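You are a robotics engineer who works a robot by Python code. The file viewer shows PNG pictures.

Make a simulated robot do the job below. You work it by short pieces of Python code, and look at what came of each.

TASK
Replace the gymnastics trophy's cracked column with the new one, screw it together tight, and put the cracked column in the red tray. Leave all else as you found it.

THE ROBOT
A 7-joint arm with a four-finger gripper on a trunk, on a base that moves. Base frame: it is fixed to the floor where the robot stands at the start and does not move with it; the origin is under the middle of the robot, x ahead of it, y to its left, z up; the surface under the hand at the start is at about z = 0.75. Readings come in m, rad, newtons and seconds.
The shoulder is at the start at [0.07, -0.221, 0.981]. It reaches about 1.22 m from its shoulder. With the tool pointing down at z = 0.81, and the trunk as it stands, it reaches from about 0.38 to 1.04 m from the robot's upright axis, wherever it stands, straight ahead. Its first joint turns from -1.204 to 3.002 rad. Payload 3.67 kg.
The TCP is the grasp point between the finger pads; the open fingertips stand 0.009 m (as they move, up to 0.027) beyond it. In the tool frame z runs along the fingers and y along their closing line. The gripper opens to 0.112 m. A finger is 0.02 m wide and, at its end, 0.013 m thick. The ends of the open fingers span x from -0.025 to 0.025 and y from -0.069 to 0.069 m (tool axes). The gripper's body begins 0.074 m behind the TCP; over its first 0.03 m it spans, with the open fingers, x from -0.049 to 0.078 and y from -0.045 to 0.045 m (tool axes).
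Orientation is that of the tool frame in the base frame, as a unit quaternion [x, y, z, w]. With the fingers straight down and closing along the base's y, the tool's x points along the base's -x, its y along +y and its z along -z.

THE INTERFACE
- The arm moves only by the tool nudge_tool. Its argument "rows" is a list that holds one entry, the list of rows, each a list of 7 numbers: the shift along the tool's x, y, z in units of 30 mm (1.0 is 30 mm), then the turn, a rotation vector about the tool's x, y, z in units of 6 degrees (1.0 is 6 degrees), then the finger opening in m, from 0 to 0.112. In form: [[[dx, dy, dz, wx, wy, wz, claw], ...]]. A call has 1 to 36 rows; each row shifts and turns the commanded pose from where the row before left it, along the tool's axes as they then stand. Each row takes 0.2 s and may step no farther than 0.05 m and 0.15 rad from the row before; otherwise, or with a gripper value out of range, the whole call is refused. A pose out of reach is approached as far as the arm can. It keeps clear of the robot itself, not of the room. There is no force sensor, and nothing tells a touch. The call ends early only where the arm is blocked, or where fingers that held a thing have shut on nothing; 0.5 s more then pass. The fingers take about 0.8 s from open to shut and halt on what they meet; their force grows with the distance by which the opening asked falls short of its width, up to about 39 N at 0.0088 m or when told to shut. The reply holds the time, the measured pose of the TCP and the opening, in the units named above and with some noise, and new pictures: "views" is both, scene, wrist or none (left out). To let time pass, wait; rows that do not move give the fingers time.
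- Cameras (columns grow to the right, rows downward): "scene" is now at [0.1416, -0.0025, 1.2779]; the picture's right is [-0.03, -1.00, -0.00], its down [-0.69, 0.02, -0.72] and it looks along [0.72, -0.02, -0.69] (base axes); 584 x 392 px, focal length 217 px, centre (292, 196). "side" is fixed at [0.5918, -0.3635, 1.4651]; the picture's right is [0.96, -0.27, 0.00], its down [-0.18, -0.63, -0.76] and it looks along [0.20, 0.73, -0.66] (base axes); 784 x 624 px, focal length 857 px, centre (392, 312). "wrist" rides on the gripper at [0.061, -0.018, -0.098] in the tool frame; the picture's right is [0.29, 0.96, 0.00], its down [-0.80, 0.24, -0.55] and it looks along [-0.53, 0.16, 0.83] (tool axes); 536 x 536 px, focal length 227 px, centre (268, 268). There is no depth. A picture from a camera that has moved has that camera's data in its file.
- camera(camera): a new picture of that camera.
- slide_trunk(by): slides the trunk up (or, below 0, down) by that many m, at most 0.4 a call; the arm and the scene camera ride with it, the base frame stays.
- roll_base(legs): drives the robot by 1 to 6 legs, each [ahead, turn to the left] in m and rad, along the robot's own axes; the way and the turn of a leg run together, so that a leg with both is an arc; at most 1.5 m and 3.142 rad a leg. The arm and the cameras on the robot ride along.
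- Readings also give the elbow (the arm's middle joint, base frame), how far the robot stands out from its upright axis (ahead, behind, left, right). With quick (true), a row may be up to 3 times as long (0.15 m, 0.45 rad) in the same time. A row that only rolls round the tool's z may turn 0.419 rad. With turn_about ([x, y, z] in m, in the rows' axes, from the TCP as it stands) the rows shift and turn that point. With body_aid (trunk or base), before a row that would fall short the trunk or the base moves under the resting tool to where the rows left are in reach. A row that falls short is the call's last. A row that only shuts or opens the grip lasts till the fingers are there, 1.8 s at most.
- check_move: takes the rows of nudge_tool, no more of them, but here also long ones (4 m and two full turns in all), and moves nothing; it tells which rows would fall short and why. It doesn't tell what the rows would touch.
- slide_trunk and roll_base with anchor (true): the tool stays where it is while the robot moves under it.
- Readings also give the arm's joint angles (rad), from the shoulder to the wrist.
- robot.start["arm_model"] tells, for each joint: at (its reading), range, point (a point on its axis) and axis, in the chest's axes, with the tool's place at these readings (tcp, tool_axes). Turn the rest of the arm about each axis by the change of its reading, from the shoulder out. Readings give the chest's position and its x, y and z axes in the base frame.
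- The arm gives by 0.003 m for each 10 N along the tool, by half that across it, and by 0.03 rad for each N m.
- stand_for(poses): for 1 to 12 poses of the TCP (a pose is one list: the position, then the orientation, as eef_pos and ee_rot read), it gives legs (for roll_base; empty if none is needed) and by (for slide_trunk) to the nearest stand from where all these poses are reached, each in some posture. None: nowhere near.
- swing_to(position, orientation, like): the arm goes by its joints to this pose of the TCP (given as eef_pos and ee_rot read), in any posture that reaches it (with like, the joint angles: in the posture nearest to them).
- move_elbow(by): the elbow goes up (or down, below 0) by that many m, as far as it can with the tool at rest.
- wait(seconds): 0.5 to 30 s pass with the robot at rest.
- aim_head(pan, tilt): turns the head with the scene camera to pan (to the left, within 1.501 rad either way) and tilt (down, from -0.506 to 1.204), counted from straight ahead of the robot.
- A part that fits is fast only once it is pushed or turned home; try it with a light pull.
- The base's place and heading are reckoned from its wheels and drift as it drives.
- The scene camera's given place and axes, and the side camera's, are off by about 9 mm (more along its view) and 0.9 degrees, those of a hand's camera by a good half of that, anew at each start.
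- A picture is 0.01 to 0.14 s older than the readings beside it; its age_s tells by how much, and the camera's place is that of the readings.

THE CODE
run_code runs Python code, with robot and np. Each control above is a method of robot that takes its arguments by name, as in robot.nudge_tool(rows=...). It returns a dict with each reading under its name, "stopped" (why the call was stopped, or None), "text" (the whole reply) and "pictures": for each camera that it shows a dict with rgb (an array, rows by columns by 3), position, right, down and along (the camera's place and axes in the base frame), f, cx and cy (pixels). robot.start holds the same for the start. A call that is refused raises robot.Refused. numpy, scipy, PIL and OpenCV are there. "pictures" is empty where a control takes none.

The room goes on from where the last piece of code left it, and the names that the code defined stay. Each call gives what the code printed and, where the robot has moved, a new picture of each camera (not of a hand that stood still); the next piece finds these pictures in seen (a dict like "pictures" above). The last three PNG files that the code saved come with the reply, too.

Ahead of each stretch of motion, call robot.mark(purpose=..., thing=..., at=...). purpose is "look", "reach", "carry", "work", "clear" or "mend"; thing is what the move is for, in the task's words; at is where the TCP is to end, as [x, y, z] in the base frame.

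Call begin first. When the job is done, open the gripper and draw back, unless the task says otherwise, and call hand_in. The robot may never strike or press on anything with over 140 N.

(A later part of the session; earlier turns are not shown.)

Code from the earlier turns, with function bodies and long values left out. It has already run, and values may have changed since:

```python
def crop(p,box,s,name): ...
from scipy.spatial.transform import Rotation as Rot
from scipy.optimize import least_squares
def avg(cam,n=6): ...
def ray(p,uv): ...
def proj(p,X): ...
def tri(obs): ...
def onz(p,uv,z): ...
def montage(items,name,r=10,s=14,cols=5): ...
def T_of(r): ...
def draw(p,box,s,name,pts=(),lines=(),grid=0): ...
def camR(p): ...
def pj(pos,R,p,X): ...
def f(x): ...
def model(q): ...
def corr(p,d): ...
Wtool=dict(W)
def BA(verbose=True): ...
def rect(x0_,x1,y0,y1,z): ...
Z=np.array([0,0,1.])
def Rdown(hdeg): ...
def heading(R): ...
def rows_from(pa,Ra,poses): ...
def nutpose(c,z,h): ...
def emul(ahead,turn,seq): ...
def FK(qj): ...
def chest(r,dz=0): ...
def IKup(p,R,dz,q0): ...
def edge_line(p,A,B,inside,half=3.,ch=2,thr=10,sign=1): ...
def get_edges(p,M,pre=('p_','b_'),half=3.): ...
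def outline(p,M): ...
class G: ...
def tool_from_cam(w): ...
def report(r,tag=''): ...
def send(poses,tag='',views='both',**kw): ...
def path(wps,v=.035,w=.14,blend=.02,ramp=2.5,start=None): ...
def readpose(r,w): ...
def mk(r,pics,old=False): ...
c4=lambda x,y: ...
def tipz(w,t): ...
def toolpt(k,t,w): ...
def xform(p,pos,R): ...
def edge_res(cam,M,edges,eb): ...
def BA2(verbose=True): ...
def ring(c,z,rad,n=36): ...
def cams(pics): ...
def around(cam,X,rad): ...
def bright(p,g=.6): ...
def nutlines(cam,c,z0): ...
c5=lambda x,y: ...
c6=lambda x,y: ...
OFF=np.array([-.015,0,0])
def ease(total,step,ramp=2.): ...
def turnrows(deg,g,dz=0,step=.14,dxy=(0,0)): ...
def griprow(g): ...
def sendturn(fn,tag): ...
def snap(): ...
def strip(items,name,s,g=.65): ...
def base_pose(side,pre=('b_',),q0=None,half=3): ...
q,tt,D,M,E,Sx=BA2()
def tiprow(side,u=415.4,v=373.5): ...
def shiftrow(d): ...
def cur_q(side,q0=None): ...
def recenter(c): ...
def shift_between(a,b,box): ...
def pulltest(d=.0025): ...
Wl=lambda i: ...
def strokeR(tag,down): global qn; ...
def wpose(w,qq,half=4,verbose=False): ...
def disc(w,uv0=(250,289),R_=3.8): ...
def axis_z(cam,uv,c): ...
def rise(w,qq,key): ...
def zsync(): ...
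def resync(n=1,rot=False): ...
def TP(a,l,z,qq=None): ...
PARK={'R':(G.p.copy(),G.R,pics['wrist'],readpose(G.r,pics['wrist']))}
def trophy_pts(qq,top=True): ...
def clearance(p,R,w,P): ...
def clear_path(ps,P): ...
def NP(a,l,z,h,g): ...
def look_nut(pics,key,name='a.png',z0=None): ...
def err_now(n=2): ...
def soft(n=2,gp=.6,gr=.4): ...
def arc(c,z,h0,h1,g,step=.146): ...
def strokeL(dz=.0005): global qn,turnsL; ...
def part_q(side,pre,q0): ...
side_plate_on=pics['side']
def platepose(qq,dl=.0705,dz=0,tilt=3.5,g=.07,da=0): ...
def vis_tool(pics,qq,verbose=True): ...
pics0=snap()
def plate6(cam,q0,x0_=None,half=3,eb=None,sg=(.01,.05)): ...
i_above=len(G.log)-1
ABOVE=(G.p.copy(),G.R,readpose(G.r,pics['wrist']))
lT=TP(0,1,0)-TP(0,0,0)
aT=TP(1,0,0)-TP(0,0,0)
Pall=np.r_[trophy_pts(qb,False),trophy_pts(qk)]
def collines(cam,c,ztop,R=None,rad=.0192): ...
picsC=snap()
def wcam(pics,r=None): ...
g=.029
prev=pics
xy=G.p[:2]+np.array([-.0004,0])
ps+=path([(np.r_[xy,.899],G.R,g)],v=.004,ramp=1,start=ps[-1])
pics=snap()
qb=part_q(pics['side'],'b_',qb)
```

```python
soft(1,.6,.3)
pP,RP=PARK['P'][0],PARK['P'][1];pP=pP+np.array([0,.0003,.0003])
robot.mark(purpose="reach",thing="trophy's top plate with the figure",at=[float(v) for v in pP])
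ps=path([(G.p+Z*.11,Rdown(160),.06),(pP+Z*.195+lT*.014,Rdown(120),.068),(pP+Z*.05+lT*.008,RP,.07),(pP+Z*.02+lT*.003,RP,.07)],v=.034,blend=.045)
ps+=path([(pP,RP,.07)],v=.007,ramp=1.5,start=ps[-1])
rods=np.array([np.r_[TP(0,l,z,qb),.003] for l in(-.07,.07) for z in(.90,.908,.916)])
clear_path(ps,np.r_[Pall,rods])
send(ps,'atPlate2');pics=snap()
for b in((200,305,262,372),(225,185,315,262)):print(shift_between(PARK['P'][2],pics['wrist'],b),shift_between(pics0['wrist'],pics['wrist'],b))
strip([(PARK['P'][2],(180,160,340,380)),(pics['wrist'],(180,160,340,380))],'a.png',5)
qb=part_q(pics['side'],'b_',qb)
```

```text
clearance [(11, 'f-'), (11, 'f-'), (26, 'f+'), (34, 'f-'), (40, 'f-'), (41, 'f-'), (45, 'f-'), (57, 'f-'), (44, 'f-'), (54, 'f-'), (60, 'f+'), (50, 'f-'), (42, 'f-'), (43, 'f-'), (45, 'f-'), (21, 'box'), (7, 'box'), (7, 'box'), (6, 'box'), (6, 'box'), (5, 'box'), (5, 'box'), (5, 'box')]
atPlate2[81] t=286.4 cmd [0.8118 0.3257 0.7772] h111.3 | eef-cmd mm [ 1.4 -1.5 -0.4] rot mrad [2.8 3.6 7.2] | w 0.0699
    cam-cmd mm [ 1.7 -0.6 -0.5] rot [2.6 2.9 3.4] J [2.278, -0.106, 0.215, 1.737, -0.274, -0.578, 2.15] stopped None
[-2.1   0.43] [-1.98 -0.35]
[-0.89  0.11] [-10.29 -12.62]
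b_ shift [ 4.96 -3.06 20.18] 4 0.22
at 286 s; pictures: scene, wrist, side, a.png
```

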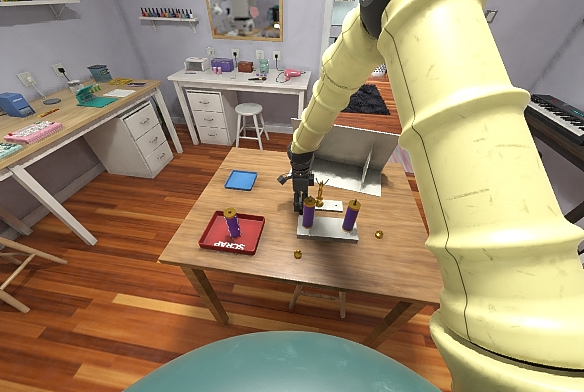

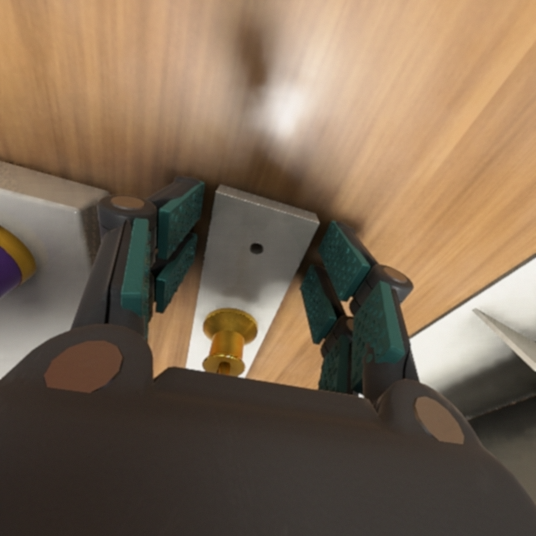

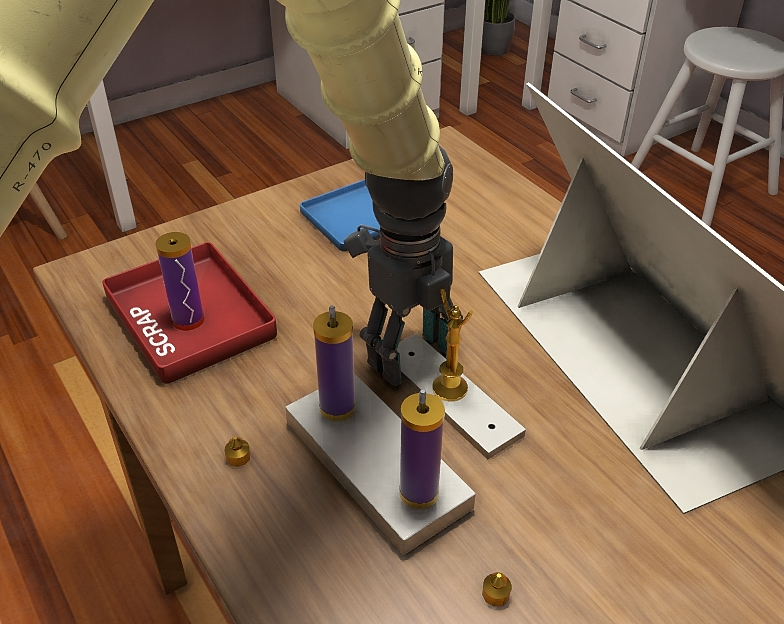

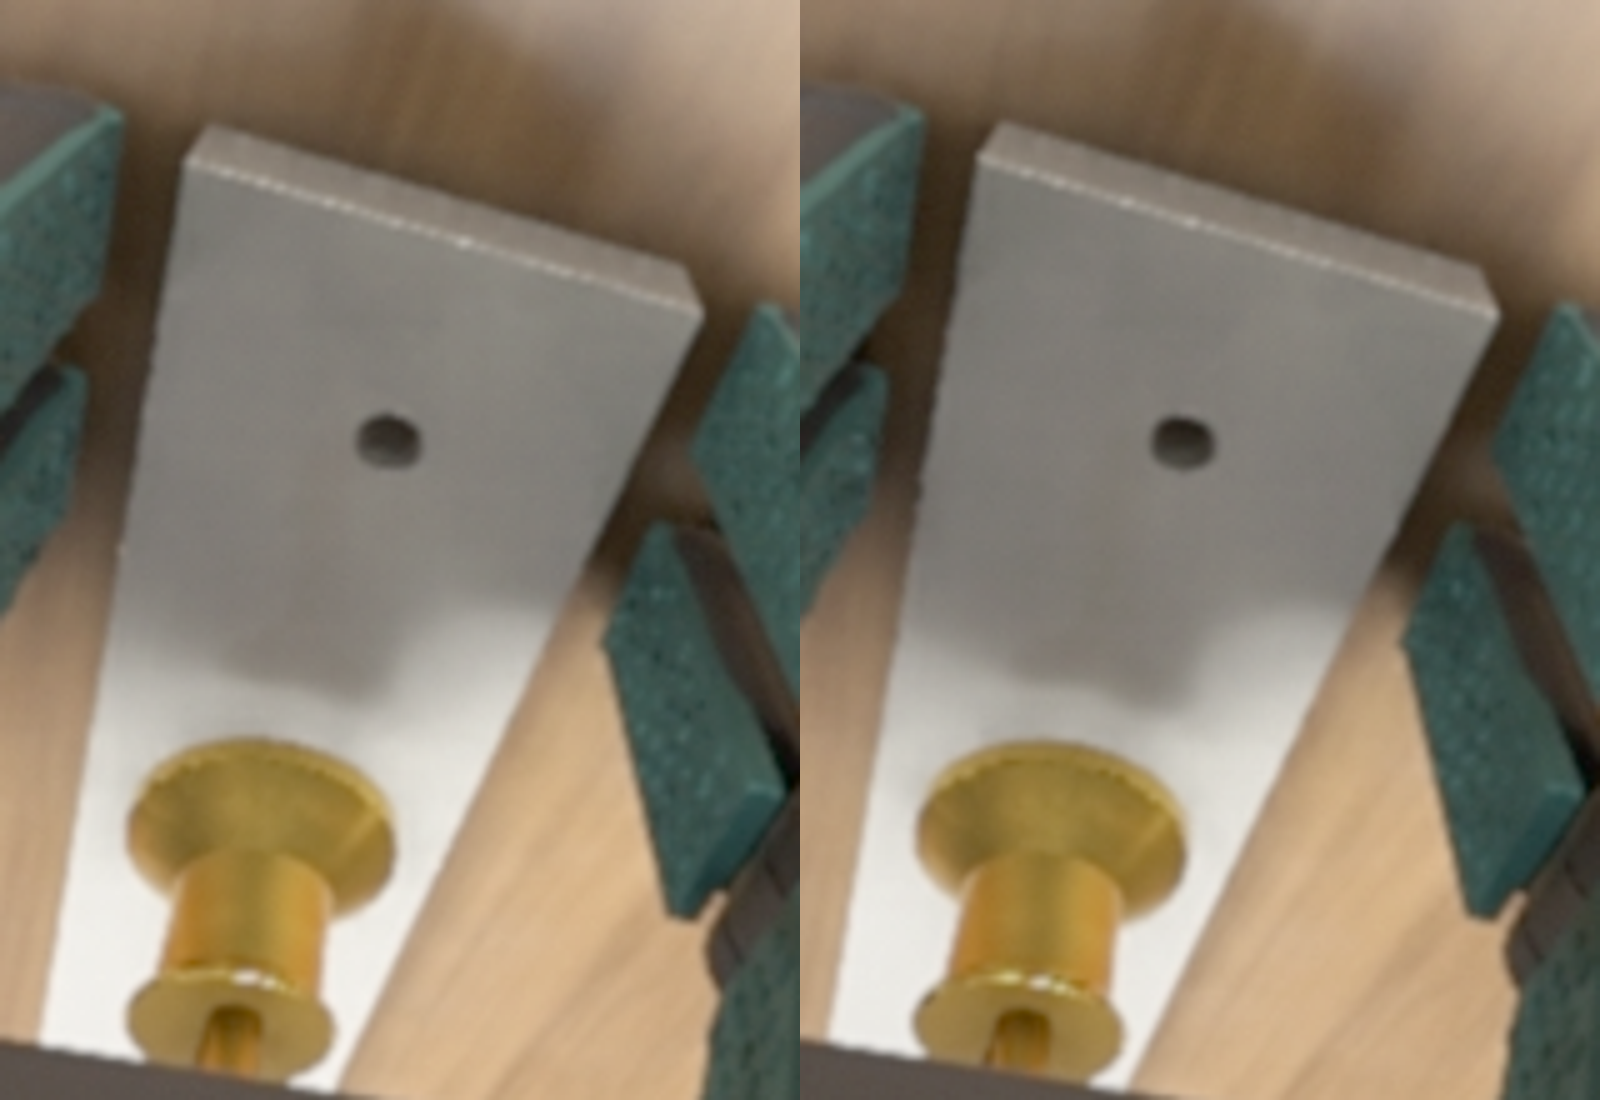

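```python
g=.04;soft(1,.6,.3)
send([(G.p,G.R,g)],'gripPlate2');picsP=snap()
pAb,RAb=ABOVE[2][0].copy(),ABOVE[1]
robot.mark(purpose="carry",thing="trophy's top plate with the figure",at=[float(v) for v in pAb-Z*.026])
RA2=Rot.from_rotvec(-aT*.005)*RAb
print('far end dz',(RA2*RAb.inv()).apply(-lT*.14)[2])
ps=path([(np.r_[G.p[:2],.972],G.R,g),(pAb+Z*.026,RA2,g),(pAb+Z*.001,RA2,g)],v=.024,blend=.03,ramp=3.5)
print([(round(float((p-pAb)@aT)*1e3),round((p-pAb)[2]*1e3)) for p,R,_ in ps])
send(ps,'abovePlate');pics=snap();ref=G.log[i_above]['pics']
print('in hand',shift_between(pics0['wrist'],pics['wrist'],(200,305,262,372)))
for nm,box in(('hole L',(323,287,341,302)),('figure base',(352,315,398,352)),('hole R',(413,372,434,389)),('head',(364,222,396,270))):
    print(nm,shift_between(ref['side'],pics['side'],box))
strip([(ref['side'],(285,190,475,450)),(pics['side'],(285,190,475,450))],'a.png',4)
strip([(ref['wrist'],(200,110,340,280)),(pics['wrist'],(200,110,340,280))],'b.png',6)
```

```text
gripPlate2[82] t=287.3 cmd [0.8127 0.3251 0.7769] h111.4 | eef-cmd mm [0.2 1.  1.2] rot mrad [-0.2 -0.9 -1.6] | w 0.0540
    cam-cmd mm [-1.9  1.2 -0.1] rot [-1.5  1.3 -4.7] J [2.279, -0.113, 0.213, 1.737, -0.271, -0.578, 2.155] stopped None
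far end dz 0.0006999970833369805
[(127, -171), (127, -162), (127, -146), (127, -123), (127, -101), (127, -78), (127, -56), (127, -33), (127, -11), (123, 8), (111, 19), (91, 22), (70, 23), (48, 24), (26, 25), (5, 24), (0, 14), (0, 4), (0, 1)]
abovePlate[83] t=291.7 cmd [0.7052 0.2515 0.9526] h111.3 | eef-cmd mm [-1.   0.8 -1. ] rot mrad [ 1.9 -3.1  0.1] | w 0.0540
    cam-cmd mm [-2.8  2.  -0.1] rot [ 3.9 -1.6 -4. ] J [2.7, -0.038, 0.293, 2.066, -0.243, -0.675, 2.178] stopped None
in hand [-0.46 -0.38]
hole L [-1.11  0.06]
figure base [-1.69  0.1 ]
hole R [-2.04 -0.61]
head [-2.74 -0.93]
at 292 s; pictures: scene, wrist, side, a.png, b.png
```

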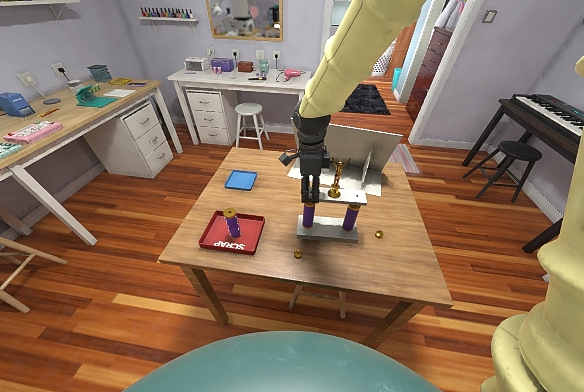

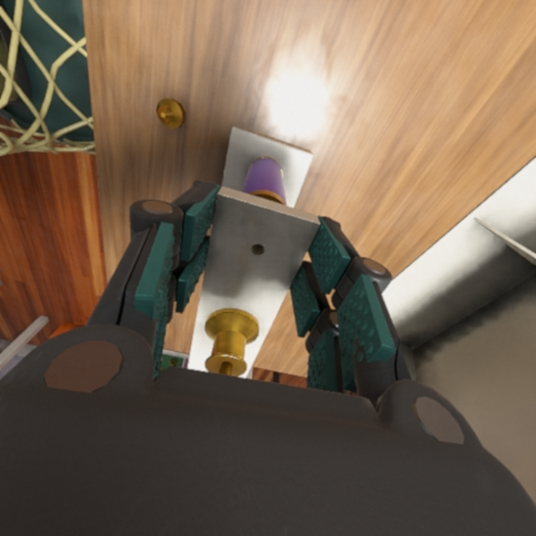

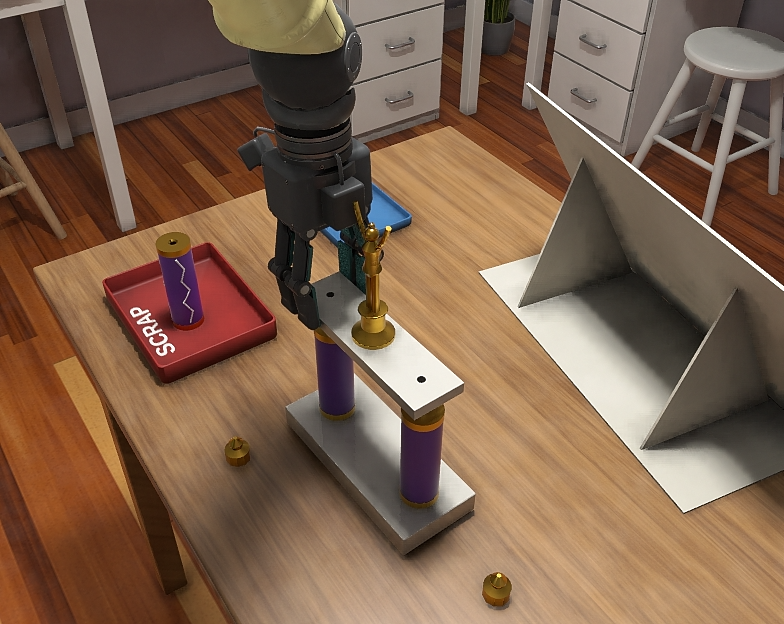

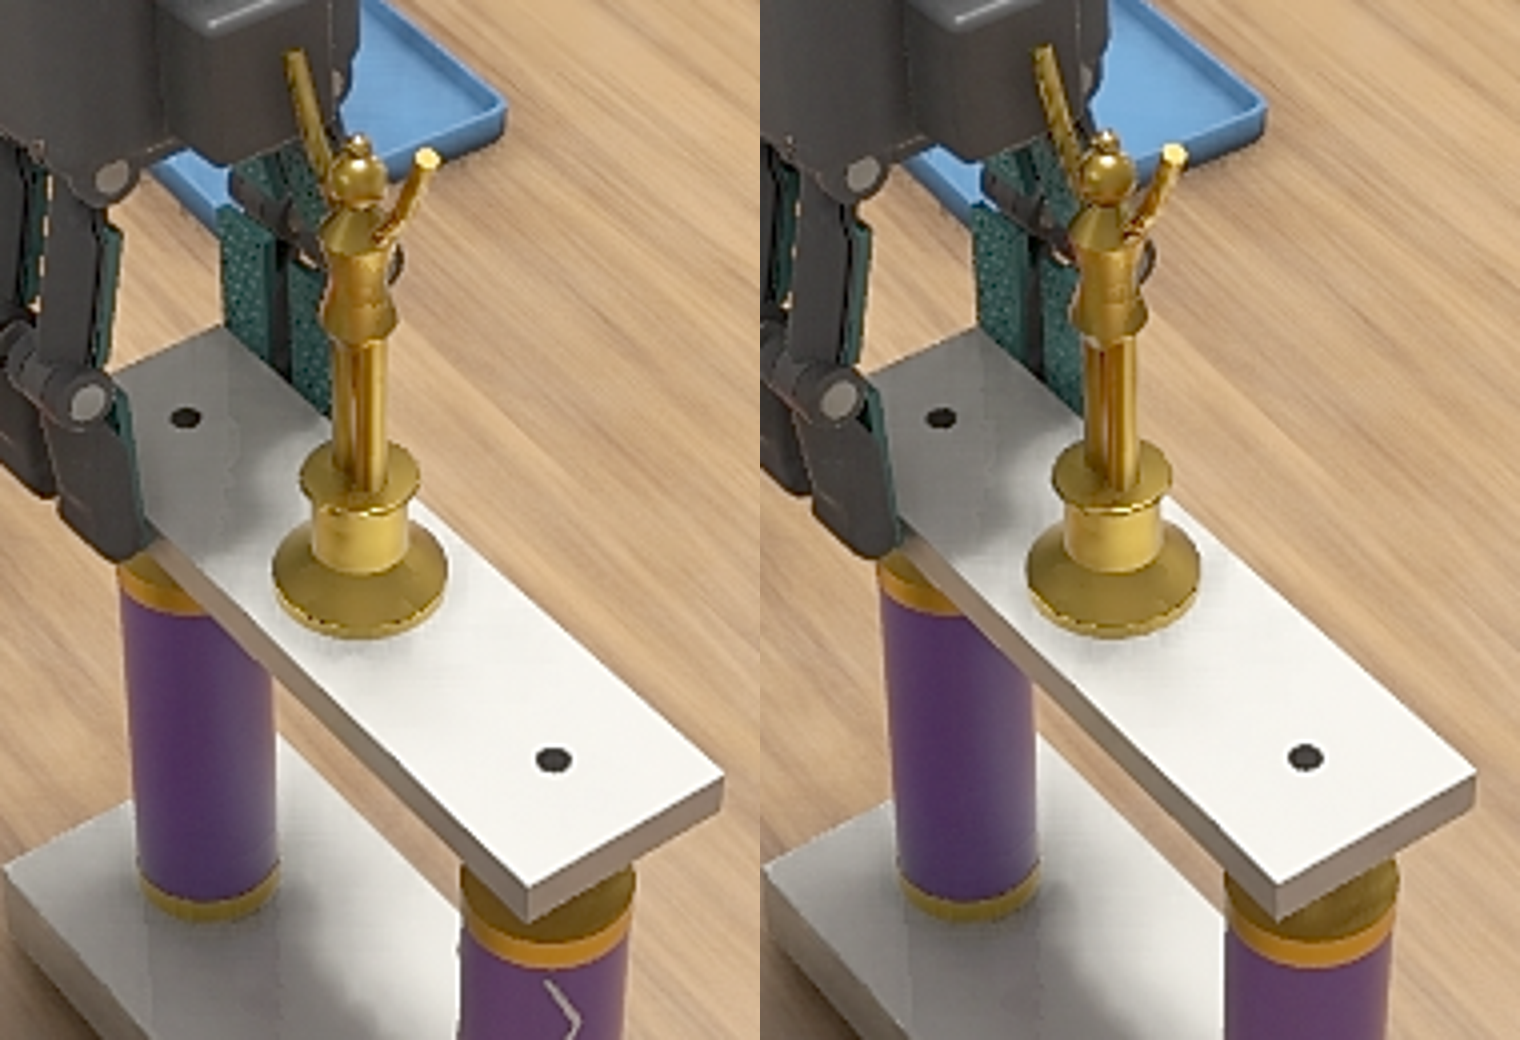

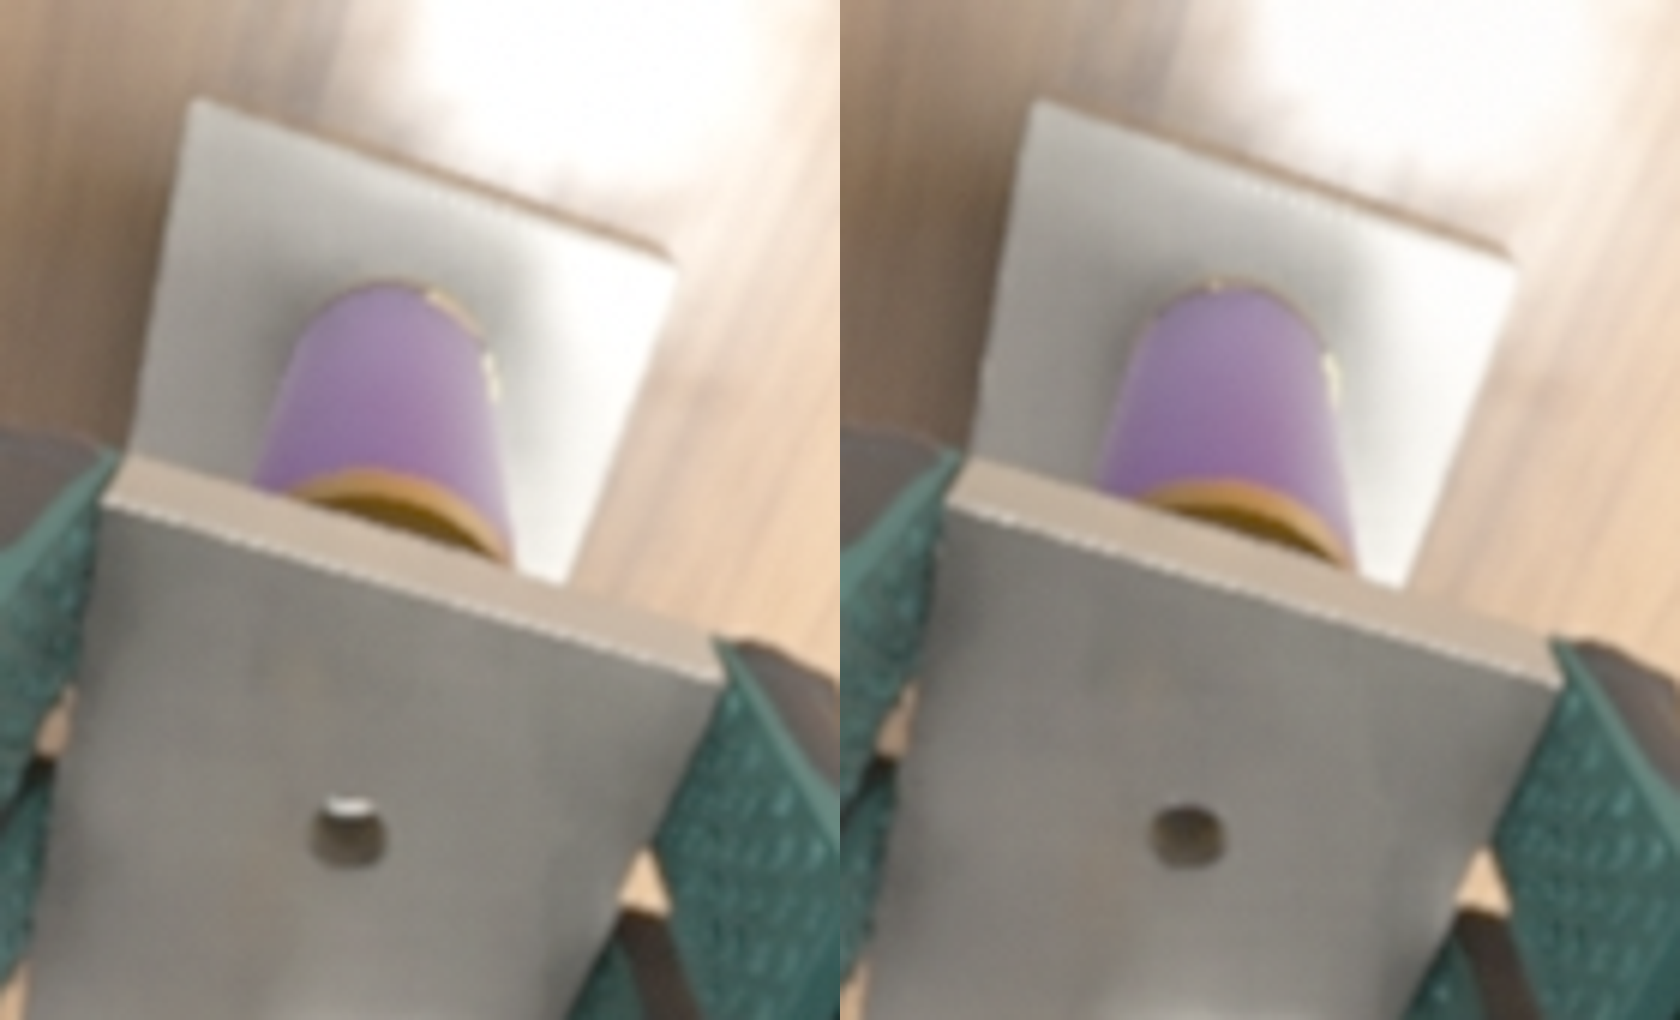

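```python
def blob(p,uv,r_=8):
    im=np.asarray(p['rgb'],float).mean(2);u,v=int(round(uv[0])),int(round(uv[1]));w=im[v-r_:v+r_,u-r_:u+r_]
    bg=np.median(np.r_[w[0],w[-1],w[:,0],w[:,-1]]);m=np.clip((bg-w)/(bg-w.min())*1.4-.2,0,1);ys,xs=np.mgrid[v-r_:v+r_,u-r_:u+r_]
    return np.array([(m*xs).sum(),(m*ys).sum()])/m.sum()+.5
def plate_fit(l,dz0):
    pics=l['pics'];Sv,_,Hv=cams(pics);Wv,pa,Ra=wcam(pics,l['r']);M0=model(qb)
    M0['hL']=TP(0,.07,qb['zp'],qb);M0['hR']=TP(0,-.07,qb['zp'],qb);c=TP(0,0,qb['zp'],qb)
    mv=lambda x:{k:c+x[:3]+Rot.from_rotvec(x[3:6]).apply(v-c) for k,v in M0.items()}
    x=np.r_[0,0,pa[2]-dz0,np.zeros(9)]
    hs=[blob(Sv,proj(Sv,mv(x)[k])) for k in('hL','hR')];hw=blob(Wv,proj(Wv,mv(x)['hL']),11)
    for it in range(2):
        cw=corr(Wv,x[6:]);eS=get_edges(Sv,mv(x),('p_',));eW=get_edges(cw,mv(x),('p_',),2.5);eB=[e for e in get_edges(cw,M0,('b_',),2.5) if e[:2]!=('b_nR','b_fR')];eH=get_edges(Hv,mv(x),('p_',),2)
        def f(x):
            Mx=mv(x);cw=corr(Wv,x[6:])
            return np.r_[edge_res(Sv,Mx,eS,.41)/.2,edge_res(cw,Mx,eW,.44)/.4,edge_res(cw,M0,eB,.44)/.3,edge_res(Hv,Mx,eH,.17)/.3,(proj(Sv,np.array([Mx['hL'],Mx['hR']]))-hs).ravel()/.2,(proj(cw,Mx['hL'])-hw)/.5,x[6:9]/.0007,x[9:]/.002,x[3:6]/.006,(x[2]+.07*np.cross(x[3:6],lT)[2]-(pa[2]-dz0))/.0007]
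        s=least_squares(f,x,x_scale=.001,loss='cauchy',f_scale=2);x=s.x
    Mx=mv(x);o={k:np.array([(Mx[k]-M0[k])@aT,(Mx[k]-M0[k])@lT,(Mx[k]-M0[k])[2]])*1e3 for k in('hL','hR')}
    print(o,'tilt(a,l,z)',np.array([x[3:6]@aT,x[3:6]@lT,x[5]])*1e3,'side-only lateral px',[round((h-proj(Sv,np.r_[M0[k][:2],Mx[k][2]]))[0],2) for h,k in zip(hs,('hL','hR'))]);return o,x
plate_fit(G.log[i_above],.9247);o,xp=plate_fit(G.log[-1],.9247)
```

```text
{'hL': array([-0.19  , -0.2821, 26.8677]), 'hR': array([ 0.072 , -0.2762, 25.6081])} tilt(a,l,z) [8.9942 3.2052 1.8858] side-only lateral px [np.float64(-0.06), np.float64(0.38)]
{'hL': array([-1.0516,  0.7703, 26.4745]), 'hR': array([-1.3122,  0.7705, 26.3671])} tilt(a,l,z) [ 0.7688  2.4123 -1.8607] side-only lateral px [np.float64(-1.19), np.float64(-1.65)]
at 292 s; pictures: none, as the robot has not moved
```

```python
def plate_step(o,xp,dz,n=2):
    d=-(o['hL'][0]*aT+o['hL'][1]*lT)/1e3-Z*dz;dy=-(o['hR'][0]-o['hL'][0])/140
    return [(G.p+d*k/n,Rot.from_rotvec(Z*dy*k/n)*G.R,g) for k in range(1,n+1)]
send(plate_step(o,xp,.0022,3),'align');pics=snap();o,xp=plate_fit(G.log[-1],.9247)
```

```text
align[84] t=292.8 cmd [0.7064 0.2511 0.9504] h111.4 | eef-cmd mm [-1.6  2.   0.1] rot mrad [ 4.2  0.2 -3.5] | w 0.0540
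    cam-cmd mm [-1.4  2.   0.7] rot [ 3.5 -1.2 -4.7] J [2.697, -0.038, 0.291, 2.066, -0.243, -0.672, 2.176] stopped None
{'hL': array([-0.4152,  0.075 , 24.7744]), 'hR': array([-0.7659,  0.0754, 24.7587])} tilt(a,l,z) [ 0.1156  3.1288 -2.5048] side-only lateral px [np.float64(-0.39), np.float64(-0.62)]
at 293 s; pictures: scene, wrist, side
```

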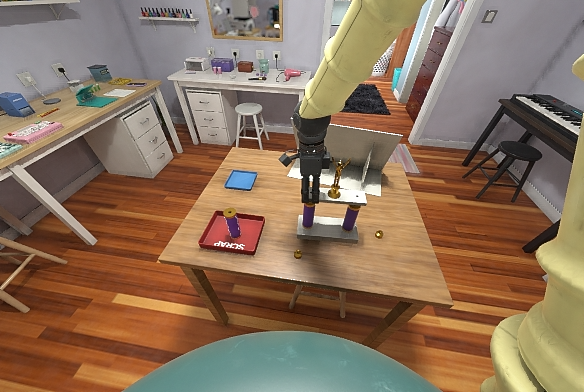

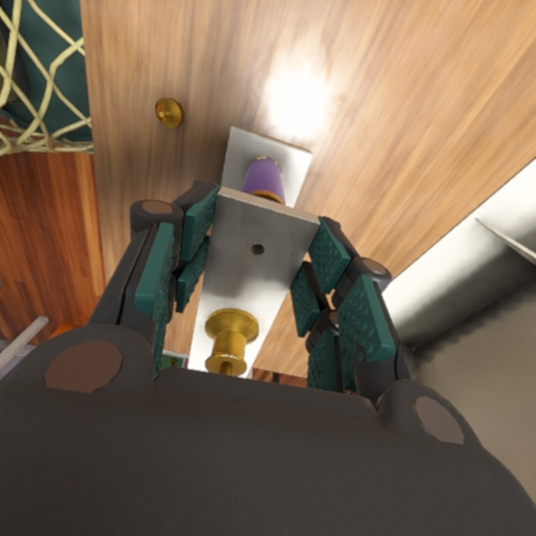

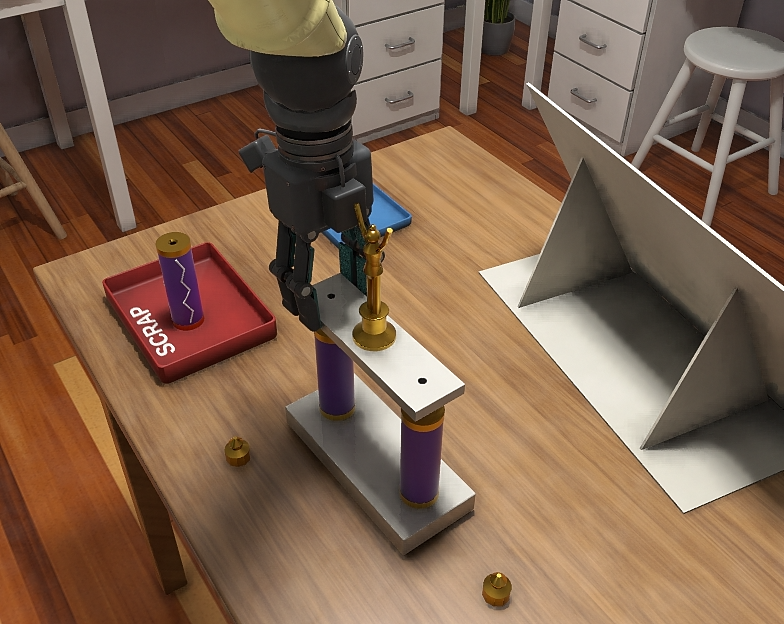

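```python
ps=plate_step(o,xp,.0015,1);ps+=[(ps[0][0]-Z*.0015*k,ps[0][1],g) for k in(1,2,3,4)]
send(ps,'enterPlate');pics=snap();o,xp=plate_fit(G.log[-1],.9247);part_q(pics['side'],'b_',qb)
print('in hand',shift_between(picsP['wrist'],pics['wrist'],(200,305,262,372)))
```

```text
enterPlate[85] t=294.2 cmd [0.7068 0.2512 0.9429] h111.5 | eef-cmd mm [-1.3  2.1 -0.4] rot mrad [ 4.7 -2.6 -5.9] | w 0.0540
    cam-cmd mm [-1.3  3.5 -1.8] rot [ 3.5 -1.2 -8.3] J [2.683, -0.045, 0.288, 2.066, -0.243, -0.66, 2.176] stopped None
{'hL': array([ 0.9209,  0.5258, 16.9617]), 'hR': array([ 0.6569,  0.5261, 16.8851])} tilt(a,l,z) [ 0.5495  2.965  -1.8847] side-only lateral px [np.float64(0.45), np.float64(0.4)]
b_ shift [ 4.88 -3.08 20.46] 3 0.25
in hand [-0.19  0.13]
at 294 s; pictures: scene, wrist, side
```

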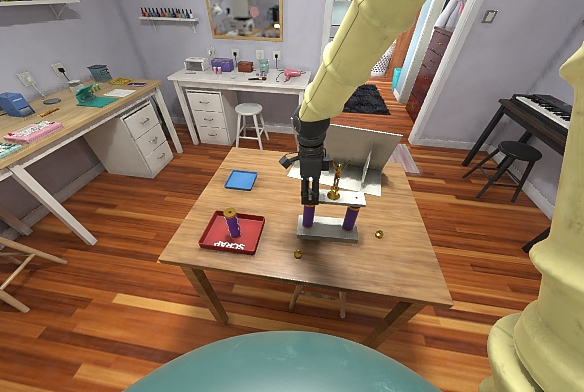

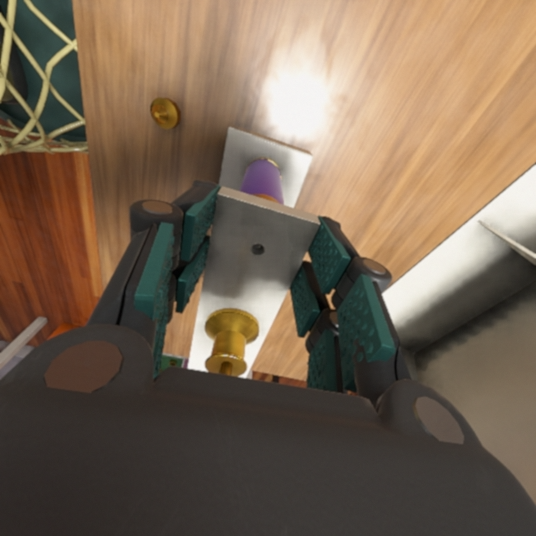

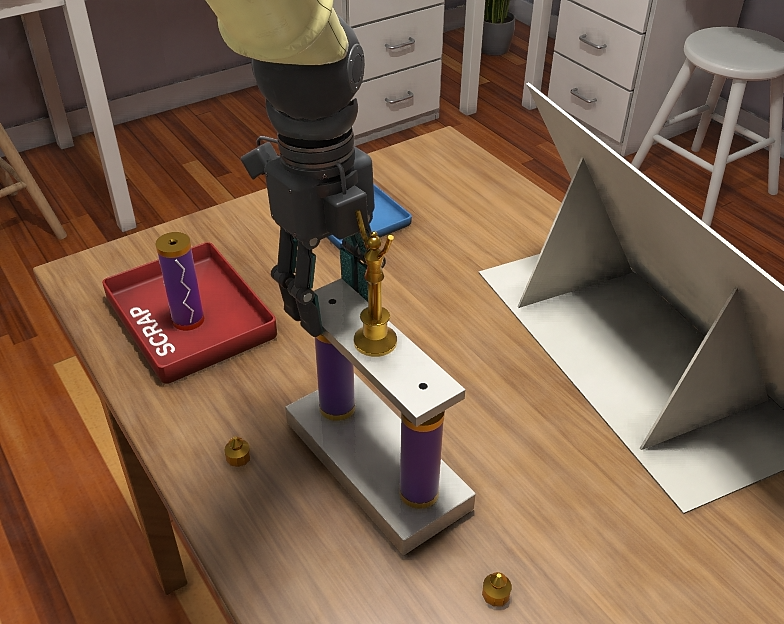

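```python
send(path([(G.p-Z*.005-aT*.0007-lT*.0005,G.R,g),(G.p-Z*.018-aT*.0008-lT*.0005,G.R,g)],v=.003,ramp=1.5,blend=.001),'seatPlate');pics=snap()
for nm,box in(('figure base',(352,335,398,372)),('R end',(405,404,468,436))):print(nm,shift_between(side_plate_on,pics['side'],box))
robot.mark(purpose="clear",thing="trophy's top plate with the figure",at=[float(v) for v in G.p+Z*.05])
send([(G.p,G.R,.072)],'open');pics=snap()
qb=part_q(pics['side'],'b_',qb);qp=part_q(pics['side'],'p_',qb)
for nm,box in(('figure base',(352,335,398,372)),('R end',(405,404,468,436))):print(nm,shift_between(side_plate_on,pics['side'],box))
strip([(side_plate_on,(285,215,475,450)),(pics['side'],(285,215,475,450))],'a.png',4)
```

```text
seatPlate[86] t=296.0 cmd [0.7063 0.2504 0.9249] h111.5 | eef-cmd mm [-0.5  2.3  0.8] rot mrad [ 4.7 -2.5 -4.2] | w 0.0540
    cam-cmd mm [-1.1  2.  -0.1] rot [ 3.8 -1.5 -9.4] J [2.66, -0.056, 0.279, 2.073, -0.241, -0.627, 2.175] stopped None
figure base [0.02 0.12]
R end [-0.14  0.35]
open[87] t=296.6 cmd [0.7063 0.2504 0.9249] h111.5 | eef-cmd mm [-0.9  2.2 -0.8] rot mrad [-3.1 -7.  -8.6] | w 0.0714
    cam-cmd mm [-2.   2.3 -1.1] rot [-2.9 -3.  -7.7] J [2.658, -0.061, 0.279, 2.072, -0.241, -0.627, 2.176] stopped None
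b_ shift [ 4.99 -3.04 19.93] 3 0.2
p_ shift [ 5.03 -3.25 15.24] 3 0.25
figure base [-0.13  0.15]
R end [-0.16  0.41]
at 297 s; pictures: scene, wrist, side, a.png
```

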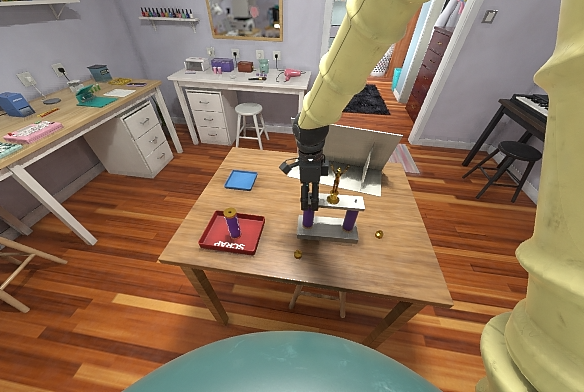

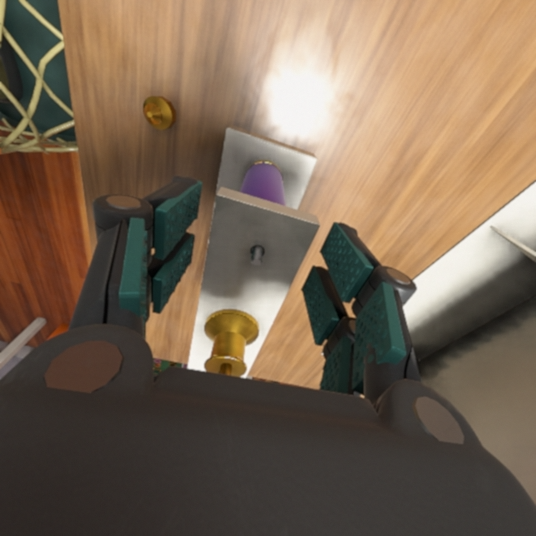

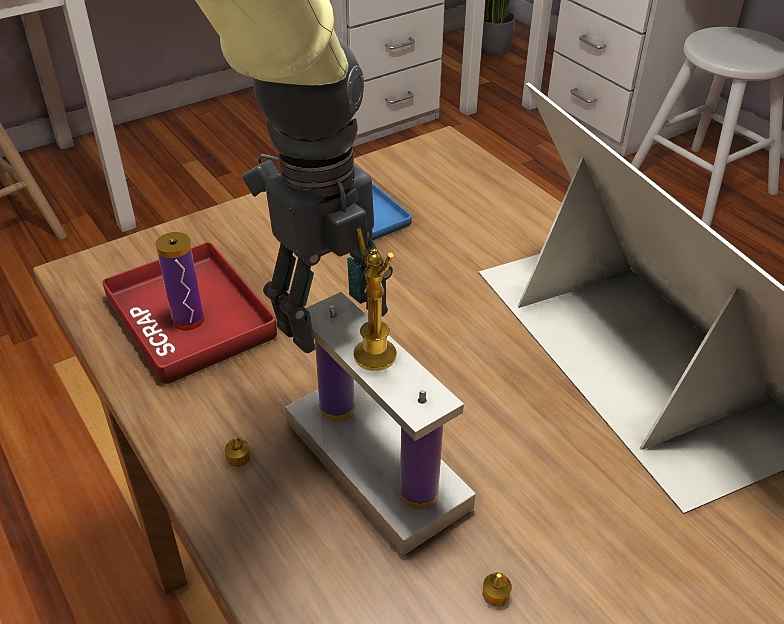

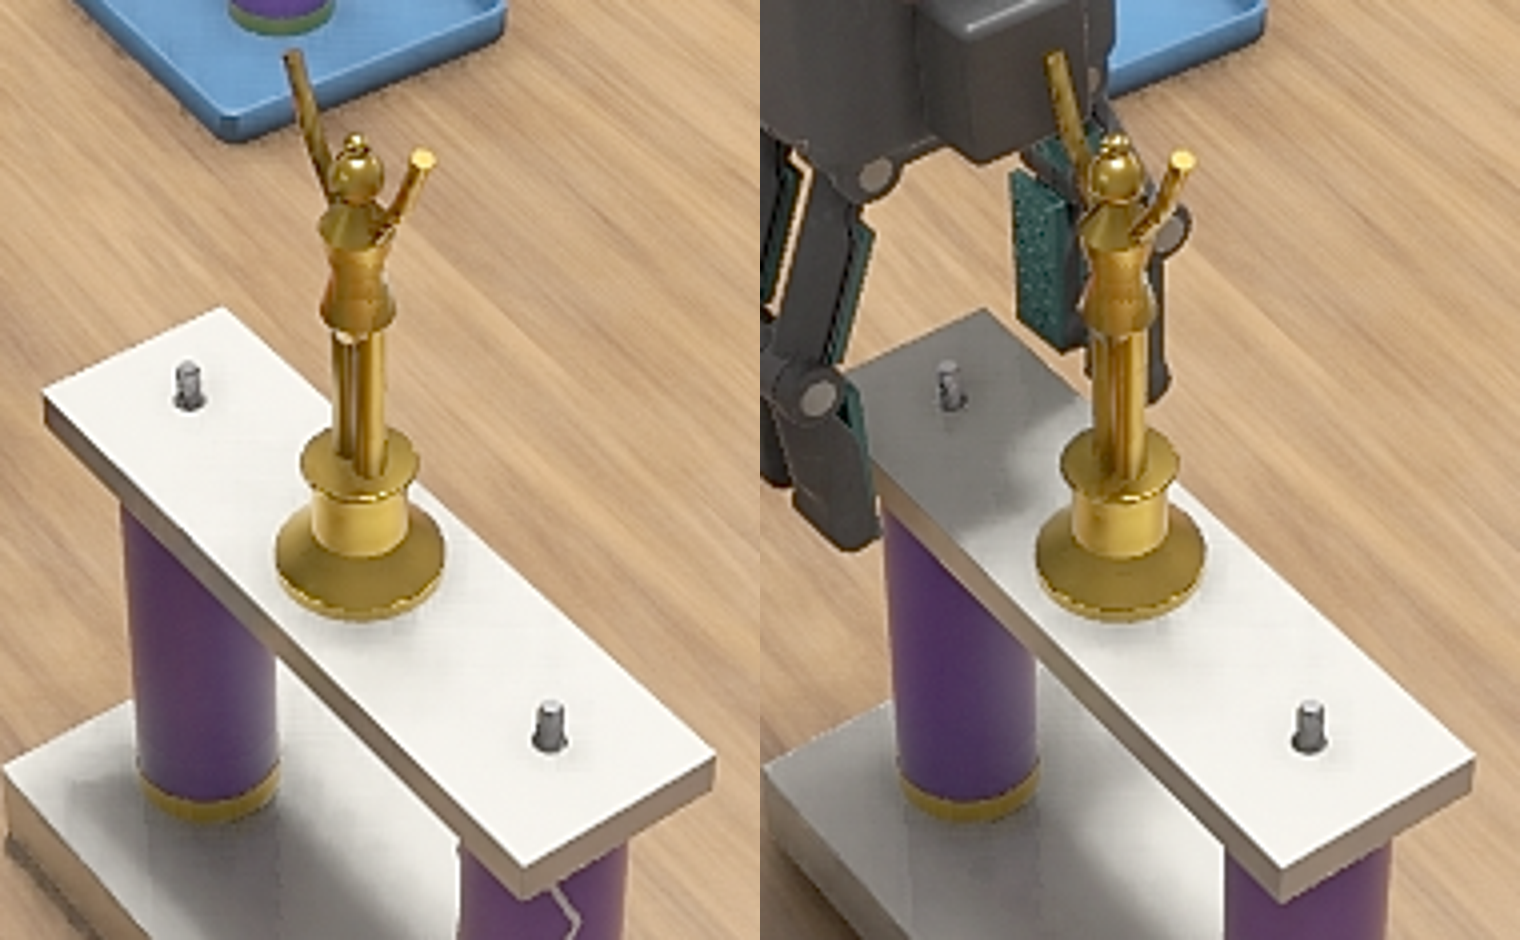

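```python
soft(2,.8,.5);qn=qb
def parked_pos(key,uv):
    pa,Ra=PARK[key][3];return onz(xform(corr(Wtool,D['W']),pa,Ra),uv,.7495+.031)
cL=parked_pos('L',(248.5,291.2));cR_=parked_pos('R',(250.4,289.0));print(cL,cR_)
print(onz(Sx,(236.2,436.5),.781),onz(Sx,(499.3,574.8),.781))
def NW(c,z,h,g):p,R=nutpose(c,z,h);return p,R,g
robot.mark(purpose="reach",thing="second nut",at=[float(v) for v in NW(cL,.7795,170,0)[0]])
ps=path([(G.p+Z*.05+lT*.013,G.R,.07),NP(-.105,.105,.962,148,.052),NW(cL,.87,166,.044),NW(cL,.815,170,.042)],v=.032,blend=.04)
ps+=path([NW(cL,.7795,170,.04)],v=.011,ramp=1.5,start=ps[-1])
clear_path(ps,np.r_[trophy_pts(qn),rods])
send(ps,'atNutL');pics=snap()
def nut_in_hand(w,name='a.png',x=-.015,z=.0298):
    cam=corr(Wtool,D['W']);cam['rgb']=w['rgb'];a=np.linspace(0,2*np.pi,37)
    L=[proj(cam,np.c_[x+rr*np.cos(a),rr*np.sin(a),np.full(37,z-h)]) for h,rr in((0,.013),(.014,.013),(.031,.0018))]
    draw(bright(cam),(212,220,292,310),11,name,lines=L)
nut_in_hand(pics['wrist'])
```

```text
[0.593  0.2352 0.7805] [0.7991 0.0127 0.7805]
[0.5957 0.2357 0.781 ] [0.7997 0.0119 0.781 ]
clearance [(5, 'box'), (9, 'box'), (24, 'box'), (29, 'f+'), (27, 'f+'), (31, 'f+'), (35, 'f+'), (43, 'f+'), (50, 'f+'), (55, 'f+'), (60, 'f+'), (52, 'box'), (47, 'f+'), (45, 'f+'), (44, 'f+'), (43, 'f+'), (43, 'f+'), (43, 'f+'), (43, 'f+')]
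atNutL[88] t=300.8 cmd [0.5782 0.2378 0.7795] h170.0 | eef-cmd mm [-0.1 -1.3  0.2] rot mrad [-5.8  2.5 -1.7] | w 0.0403
    cam-cmd mm [-0.3 -0.  -1.2] rot [-7.6  2.5 -3.3] J [2.475, -0.131, 0.38, 2.306, -0.672, -0.222, 1.716] stopped None
at 301 s; pictures: scene, wrist, side, a.png
```

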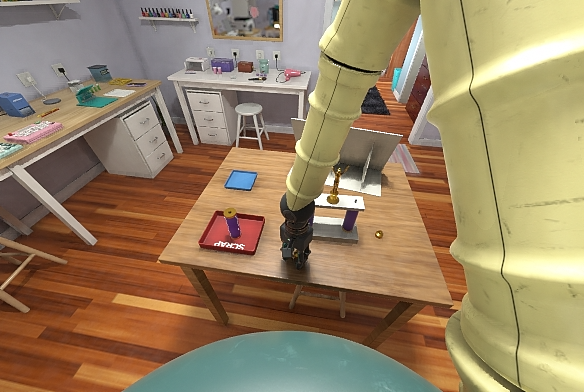

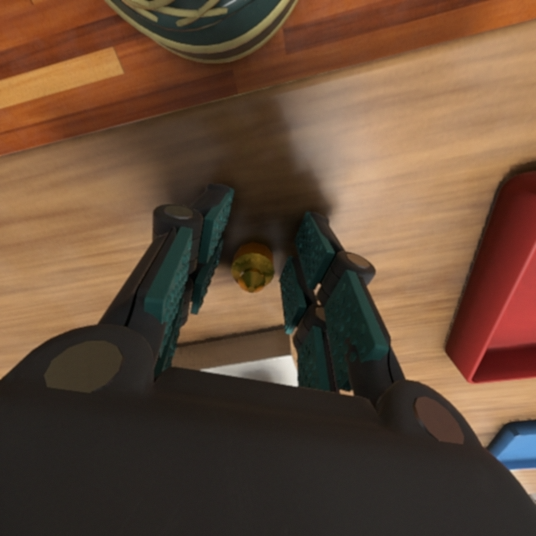

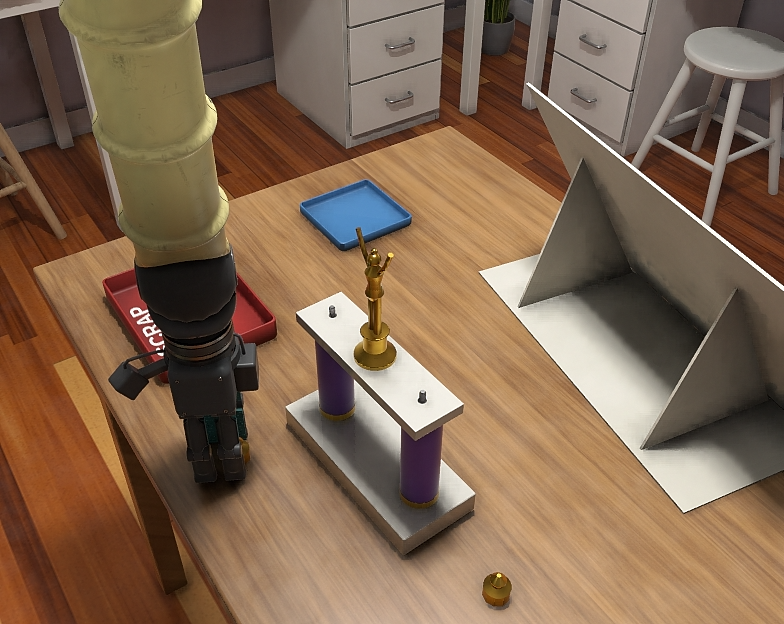

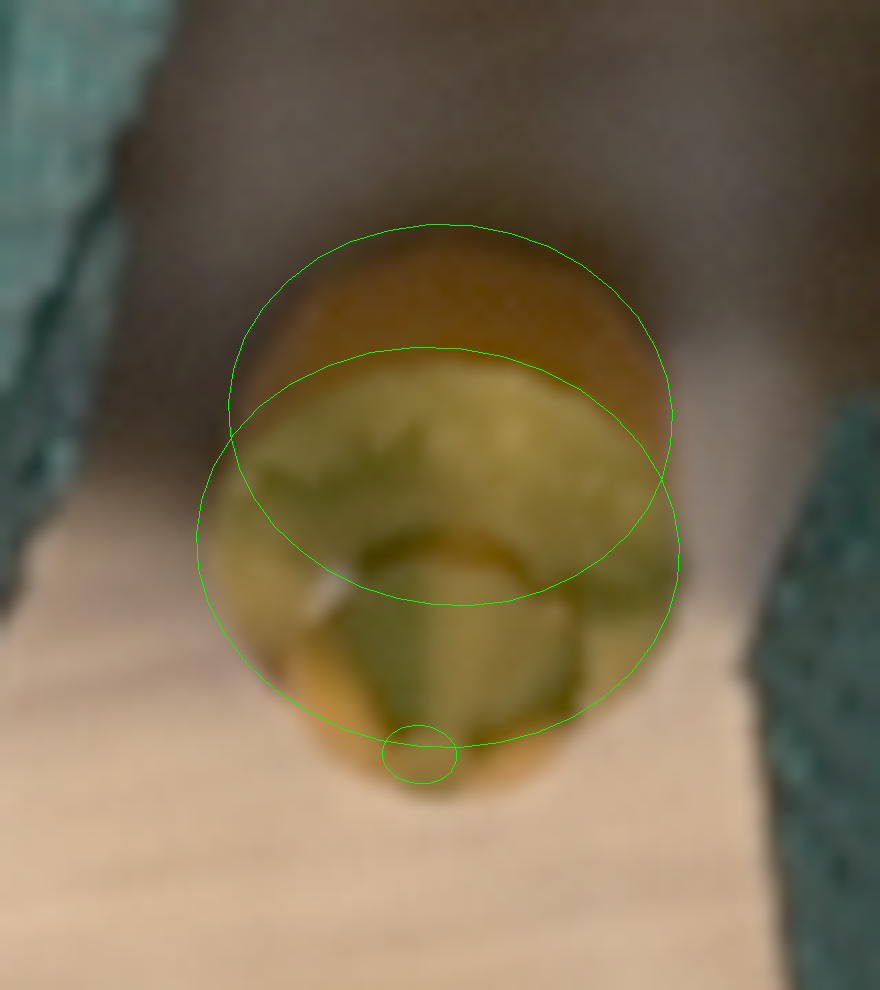

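```python
soft(1,.7,.7);g=.016
p=G.p+G.R.apply([-.0005,.0004,0])+Z*.0003
send([(p,Rdown(170),.034),(p,Rdown(170),g)],'gripNutL');pics=snap();zin=readpose(G.r,pics['wrist'])[0][2]-.7495;print(zin)
nut_in_hand(pics['wrist'],'c.png',z=zin);picsNL=pics
robot.mark(purpose="carry",thing="second nut",at=[float(v) for v in NP(0,.07,.943,203,g)[0]])
zA=.922+zin
ps=path([NP(-.112,.095,.955,182,g),NP(-.02,.076,.972,199,g),NP(0,.0705,.966,203,g),NP(0,.07,zA,203,g)],v=.028,blend=.04,ramp=3.5)
clear_path(ps,trophy_pts(qn));print([np.round(p+R.apply(OFF)-TP(0,.07,zA),3).tolist() for p,R,_ in ps[-7:]])
send(ps,'aboveL');pics=snap()
def nut_vs_rod(pics,l,zin,uv=None):
    global qn,qp
    try:qn=part_q(pics['side'],'b_',qn)
    except Exception as ex:print('side hidden')
    pt,Rt,cam=vis_tool(pics,qn);pa,Ra=readpose(G.r,pics['wrist']);uv=disc(pics['wrist']) if uv is None else np.array(uv)
    o_,d_=ray(corr(Wtool,D['W']),uv-[.4,0]);nt=o_+d_*((zin-.031)-o_[2])/d_[2];nt[2]=zin;print('disc',uv,'nut base in tool',nt)
    out=[]
    for p,R in((pt,Rt),(pa,Ra)):
        e=p+R.apply(nt)-TP(0,l,qn['zp']);out.append(e);print('nut-seat a,l,z mm',np.array([e@aT,e@lT,e[2]])*1e3)
    draw(bright(cam),(170,150,350,330),6,'a.png',lines=outline(cam,model(qn))+nutlines(cam,TP(0,l,0),(pt+Rt.apply(nt))[2]))
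    return out,nt
eN,nt=nut_vs_rod(pics,.07,zin)
Sv=cams(pics)[0];draw(bright(Sv),(290,260,370,350),11,'b.png',lines=nutlines(Sv,TP(0,.07,0),qn['zp']+eN[0][2])[:2])
```

```text
gripNutL[89] t=301.6 cmd [0.5786 0.2376 0.7794] h170.0 | eef-cmd mm [-0.2 -0.2 -0.7] rot mrad [ 1.6 -4.2  6.3] | w 0.0257
    cam-cmd mm [ 0.5 -0.2  0.2] rot [ 2.2 -3.9  4.9] J [2.478, -0.136, 0.377, 2.309, -0.675, -0.208, 1.714] stopped None
0.029682923617977086
clearance [(44, 'f+'), (44, 'f+'), (46, 'f+'), (51, 'box'), (66, 'f+'), (67, 'f+'), (68, 'f+'), (63, 'f+'), (54, 'f+'), (40, 'f+'), (32, 'f+'), (17, 'body'), (7, 'body'), (4, 'body'), (4, 'body')]
[[-0.093, -0.014, 0.004], [-0.07, -0.01, 0.011], [-0.044, -0.006, 0.016], [-0.019, -0.002, 0.019], [-0.002, 0.0, 0.014], [-0.0, 0.0, 0.004], [0.0, 0.0, 0.0]]
aboveL[90] t=305.1 cmd [0.6929 0.2455 0.9517] h203.0 | eef-cmd mm [-0.3 -1.5  1.1] rot mrad [ 4.3 -1.2  7.5] | w 0.0257
    cam-cmd mm [-0.1  0.5  1.9] rot [ 2.6 -3.1  5.3] J [2.562, 0.34, 0.564, 2.114, -0.801, -0.824, 1.054] stopped None
b_ shift [ 5.   -2.93 19.58] 4 0.23
5 [-0.2 -0.6 -0.6 -0.3  2.9 -0.4 -0.1  0.5 -0.1  2.7  0.2 -0.   0.2  0.9  0.9 -2. ]
visual-cmd [-0.7052  1.289   1.2727] [ 0.9525 -2.0344  9.6917]
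disc [250.4 287.8] nut base in tool [-0.0144 -0.0002  0.0297]
nut-seat a,l,z mm [-0.7966  1.2619 14.5324]
nut-seat a,l,z mm [-0.9714 -0.5279 14.7696]
at 305 s; pictures: scene, wrist, side, c.png, a.png, b.png
```

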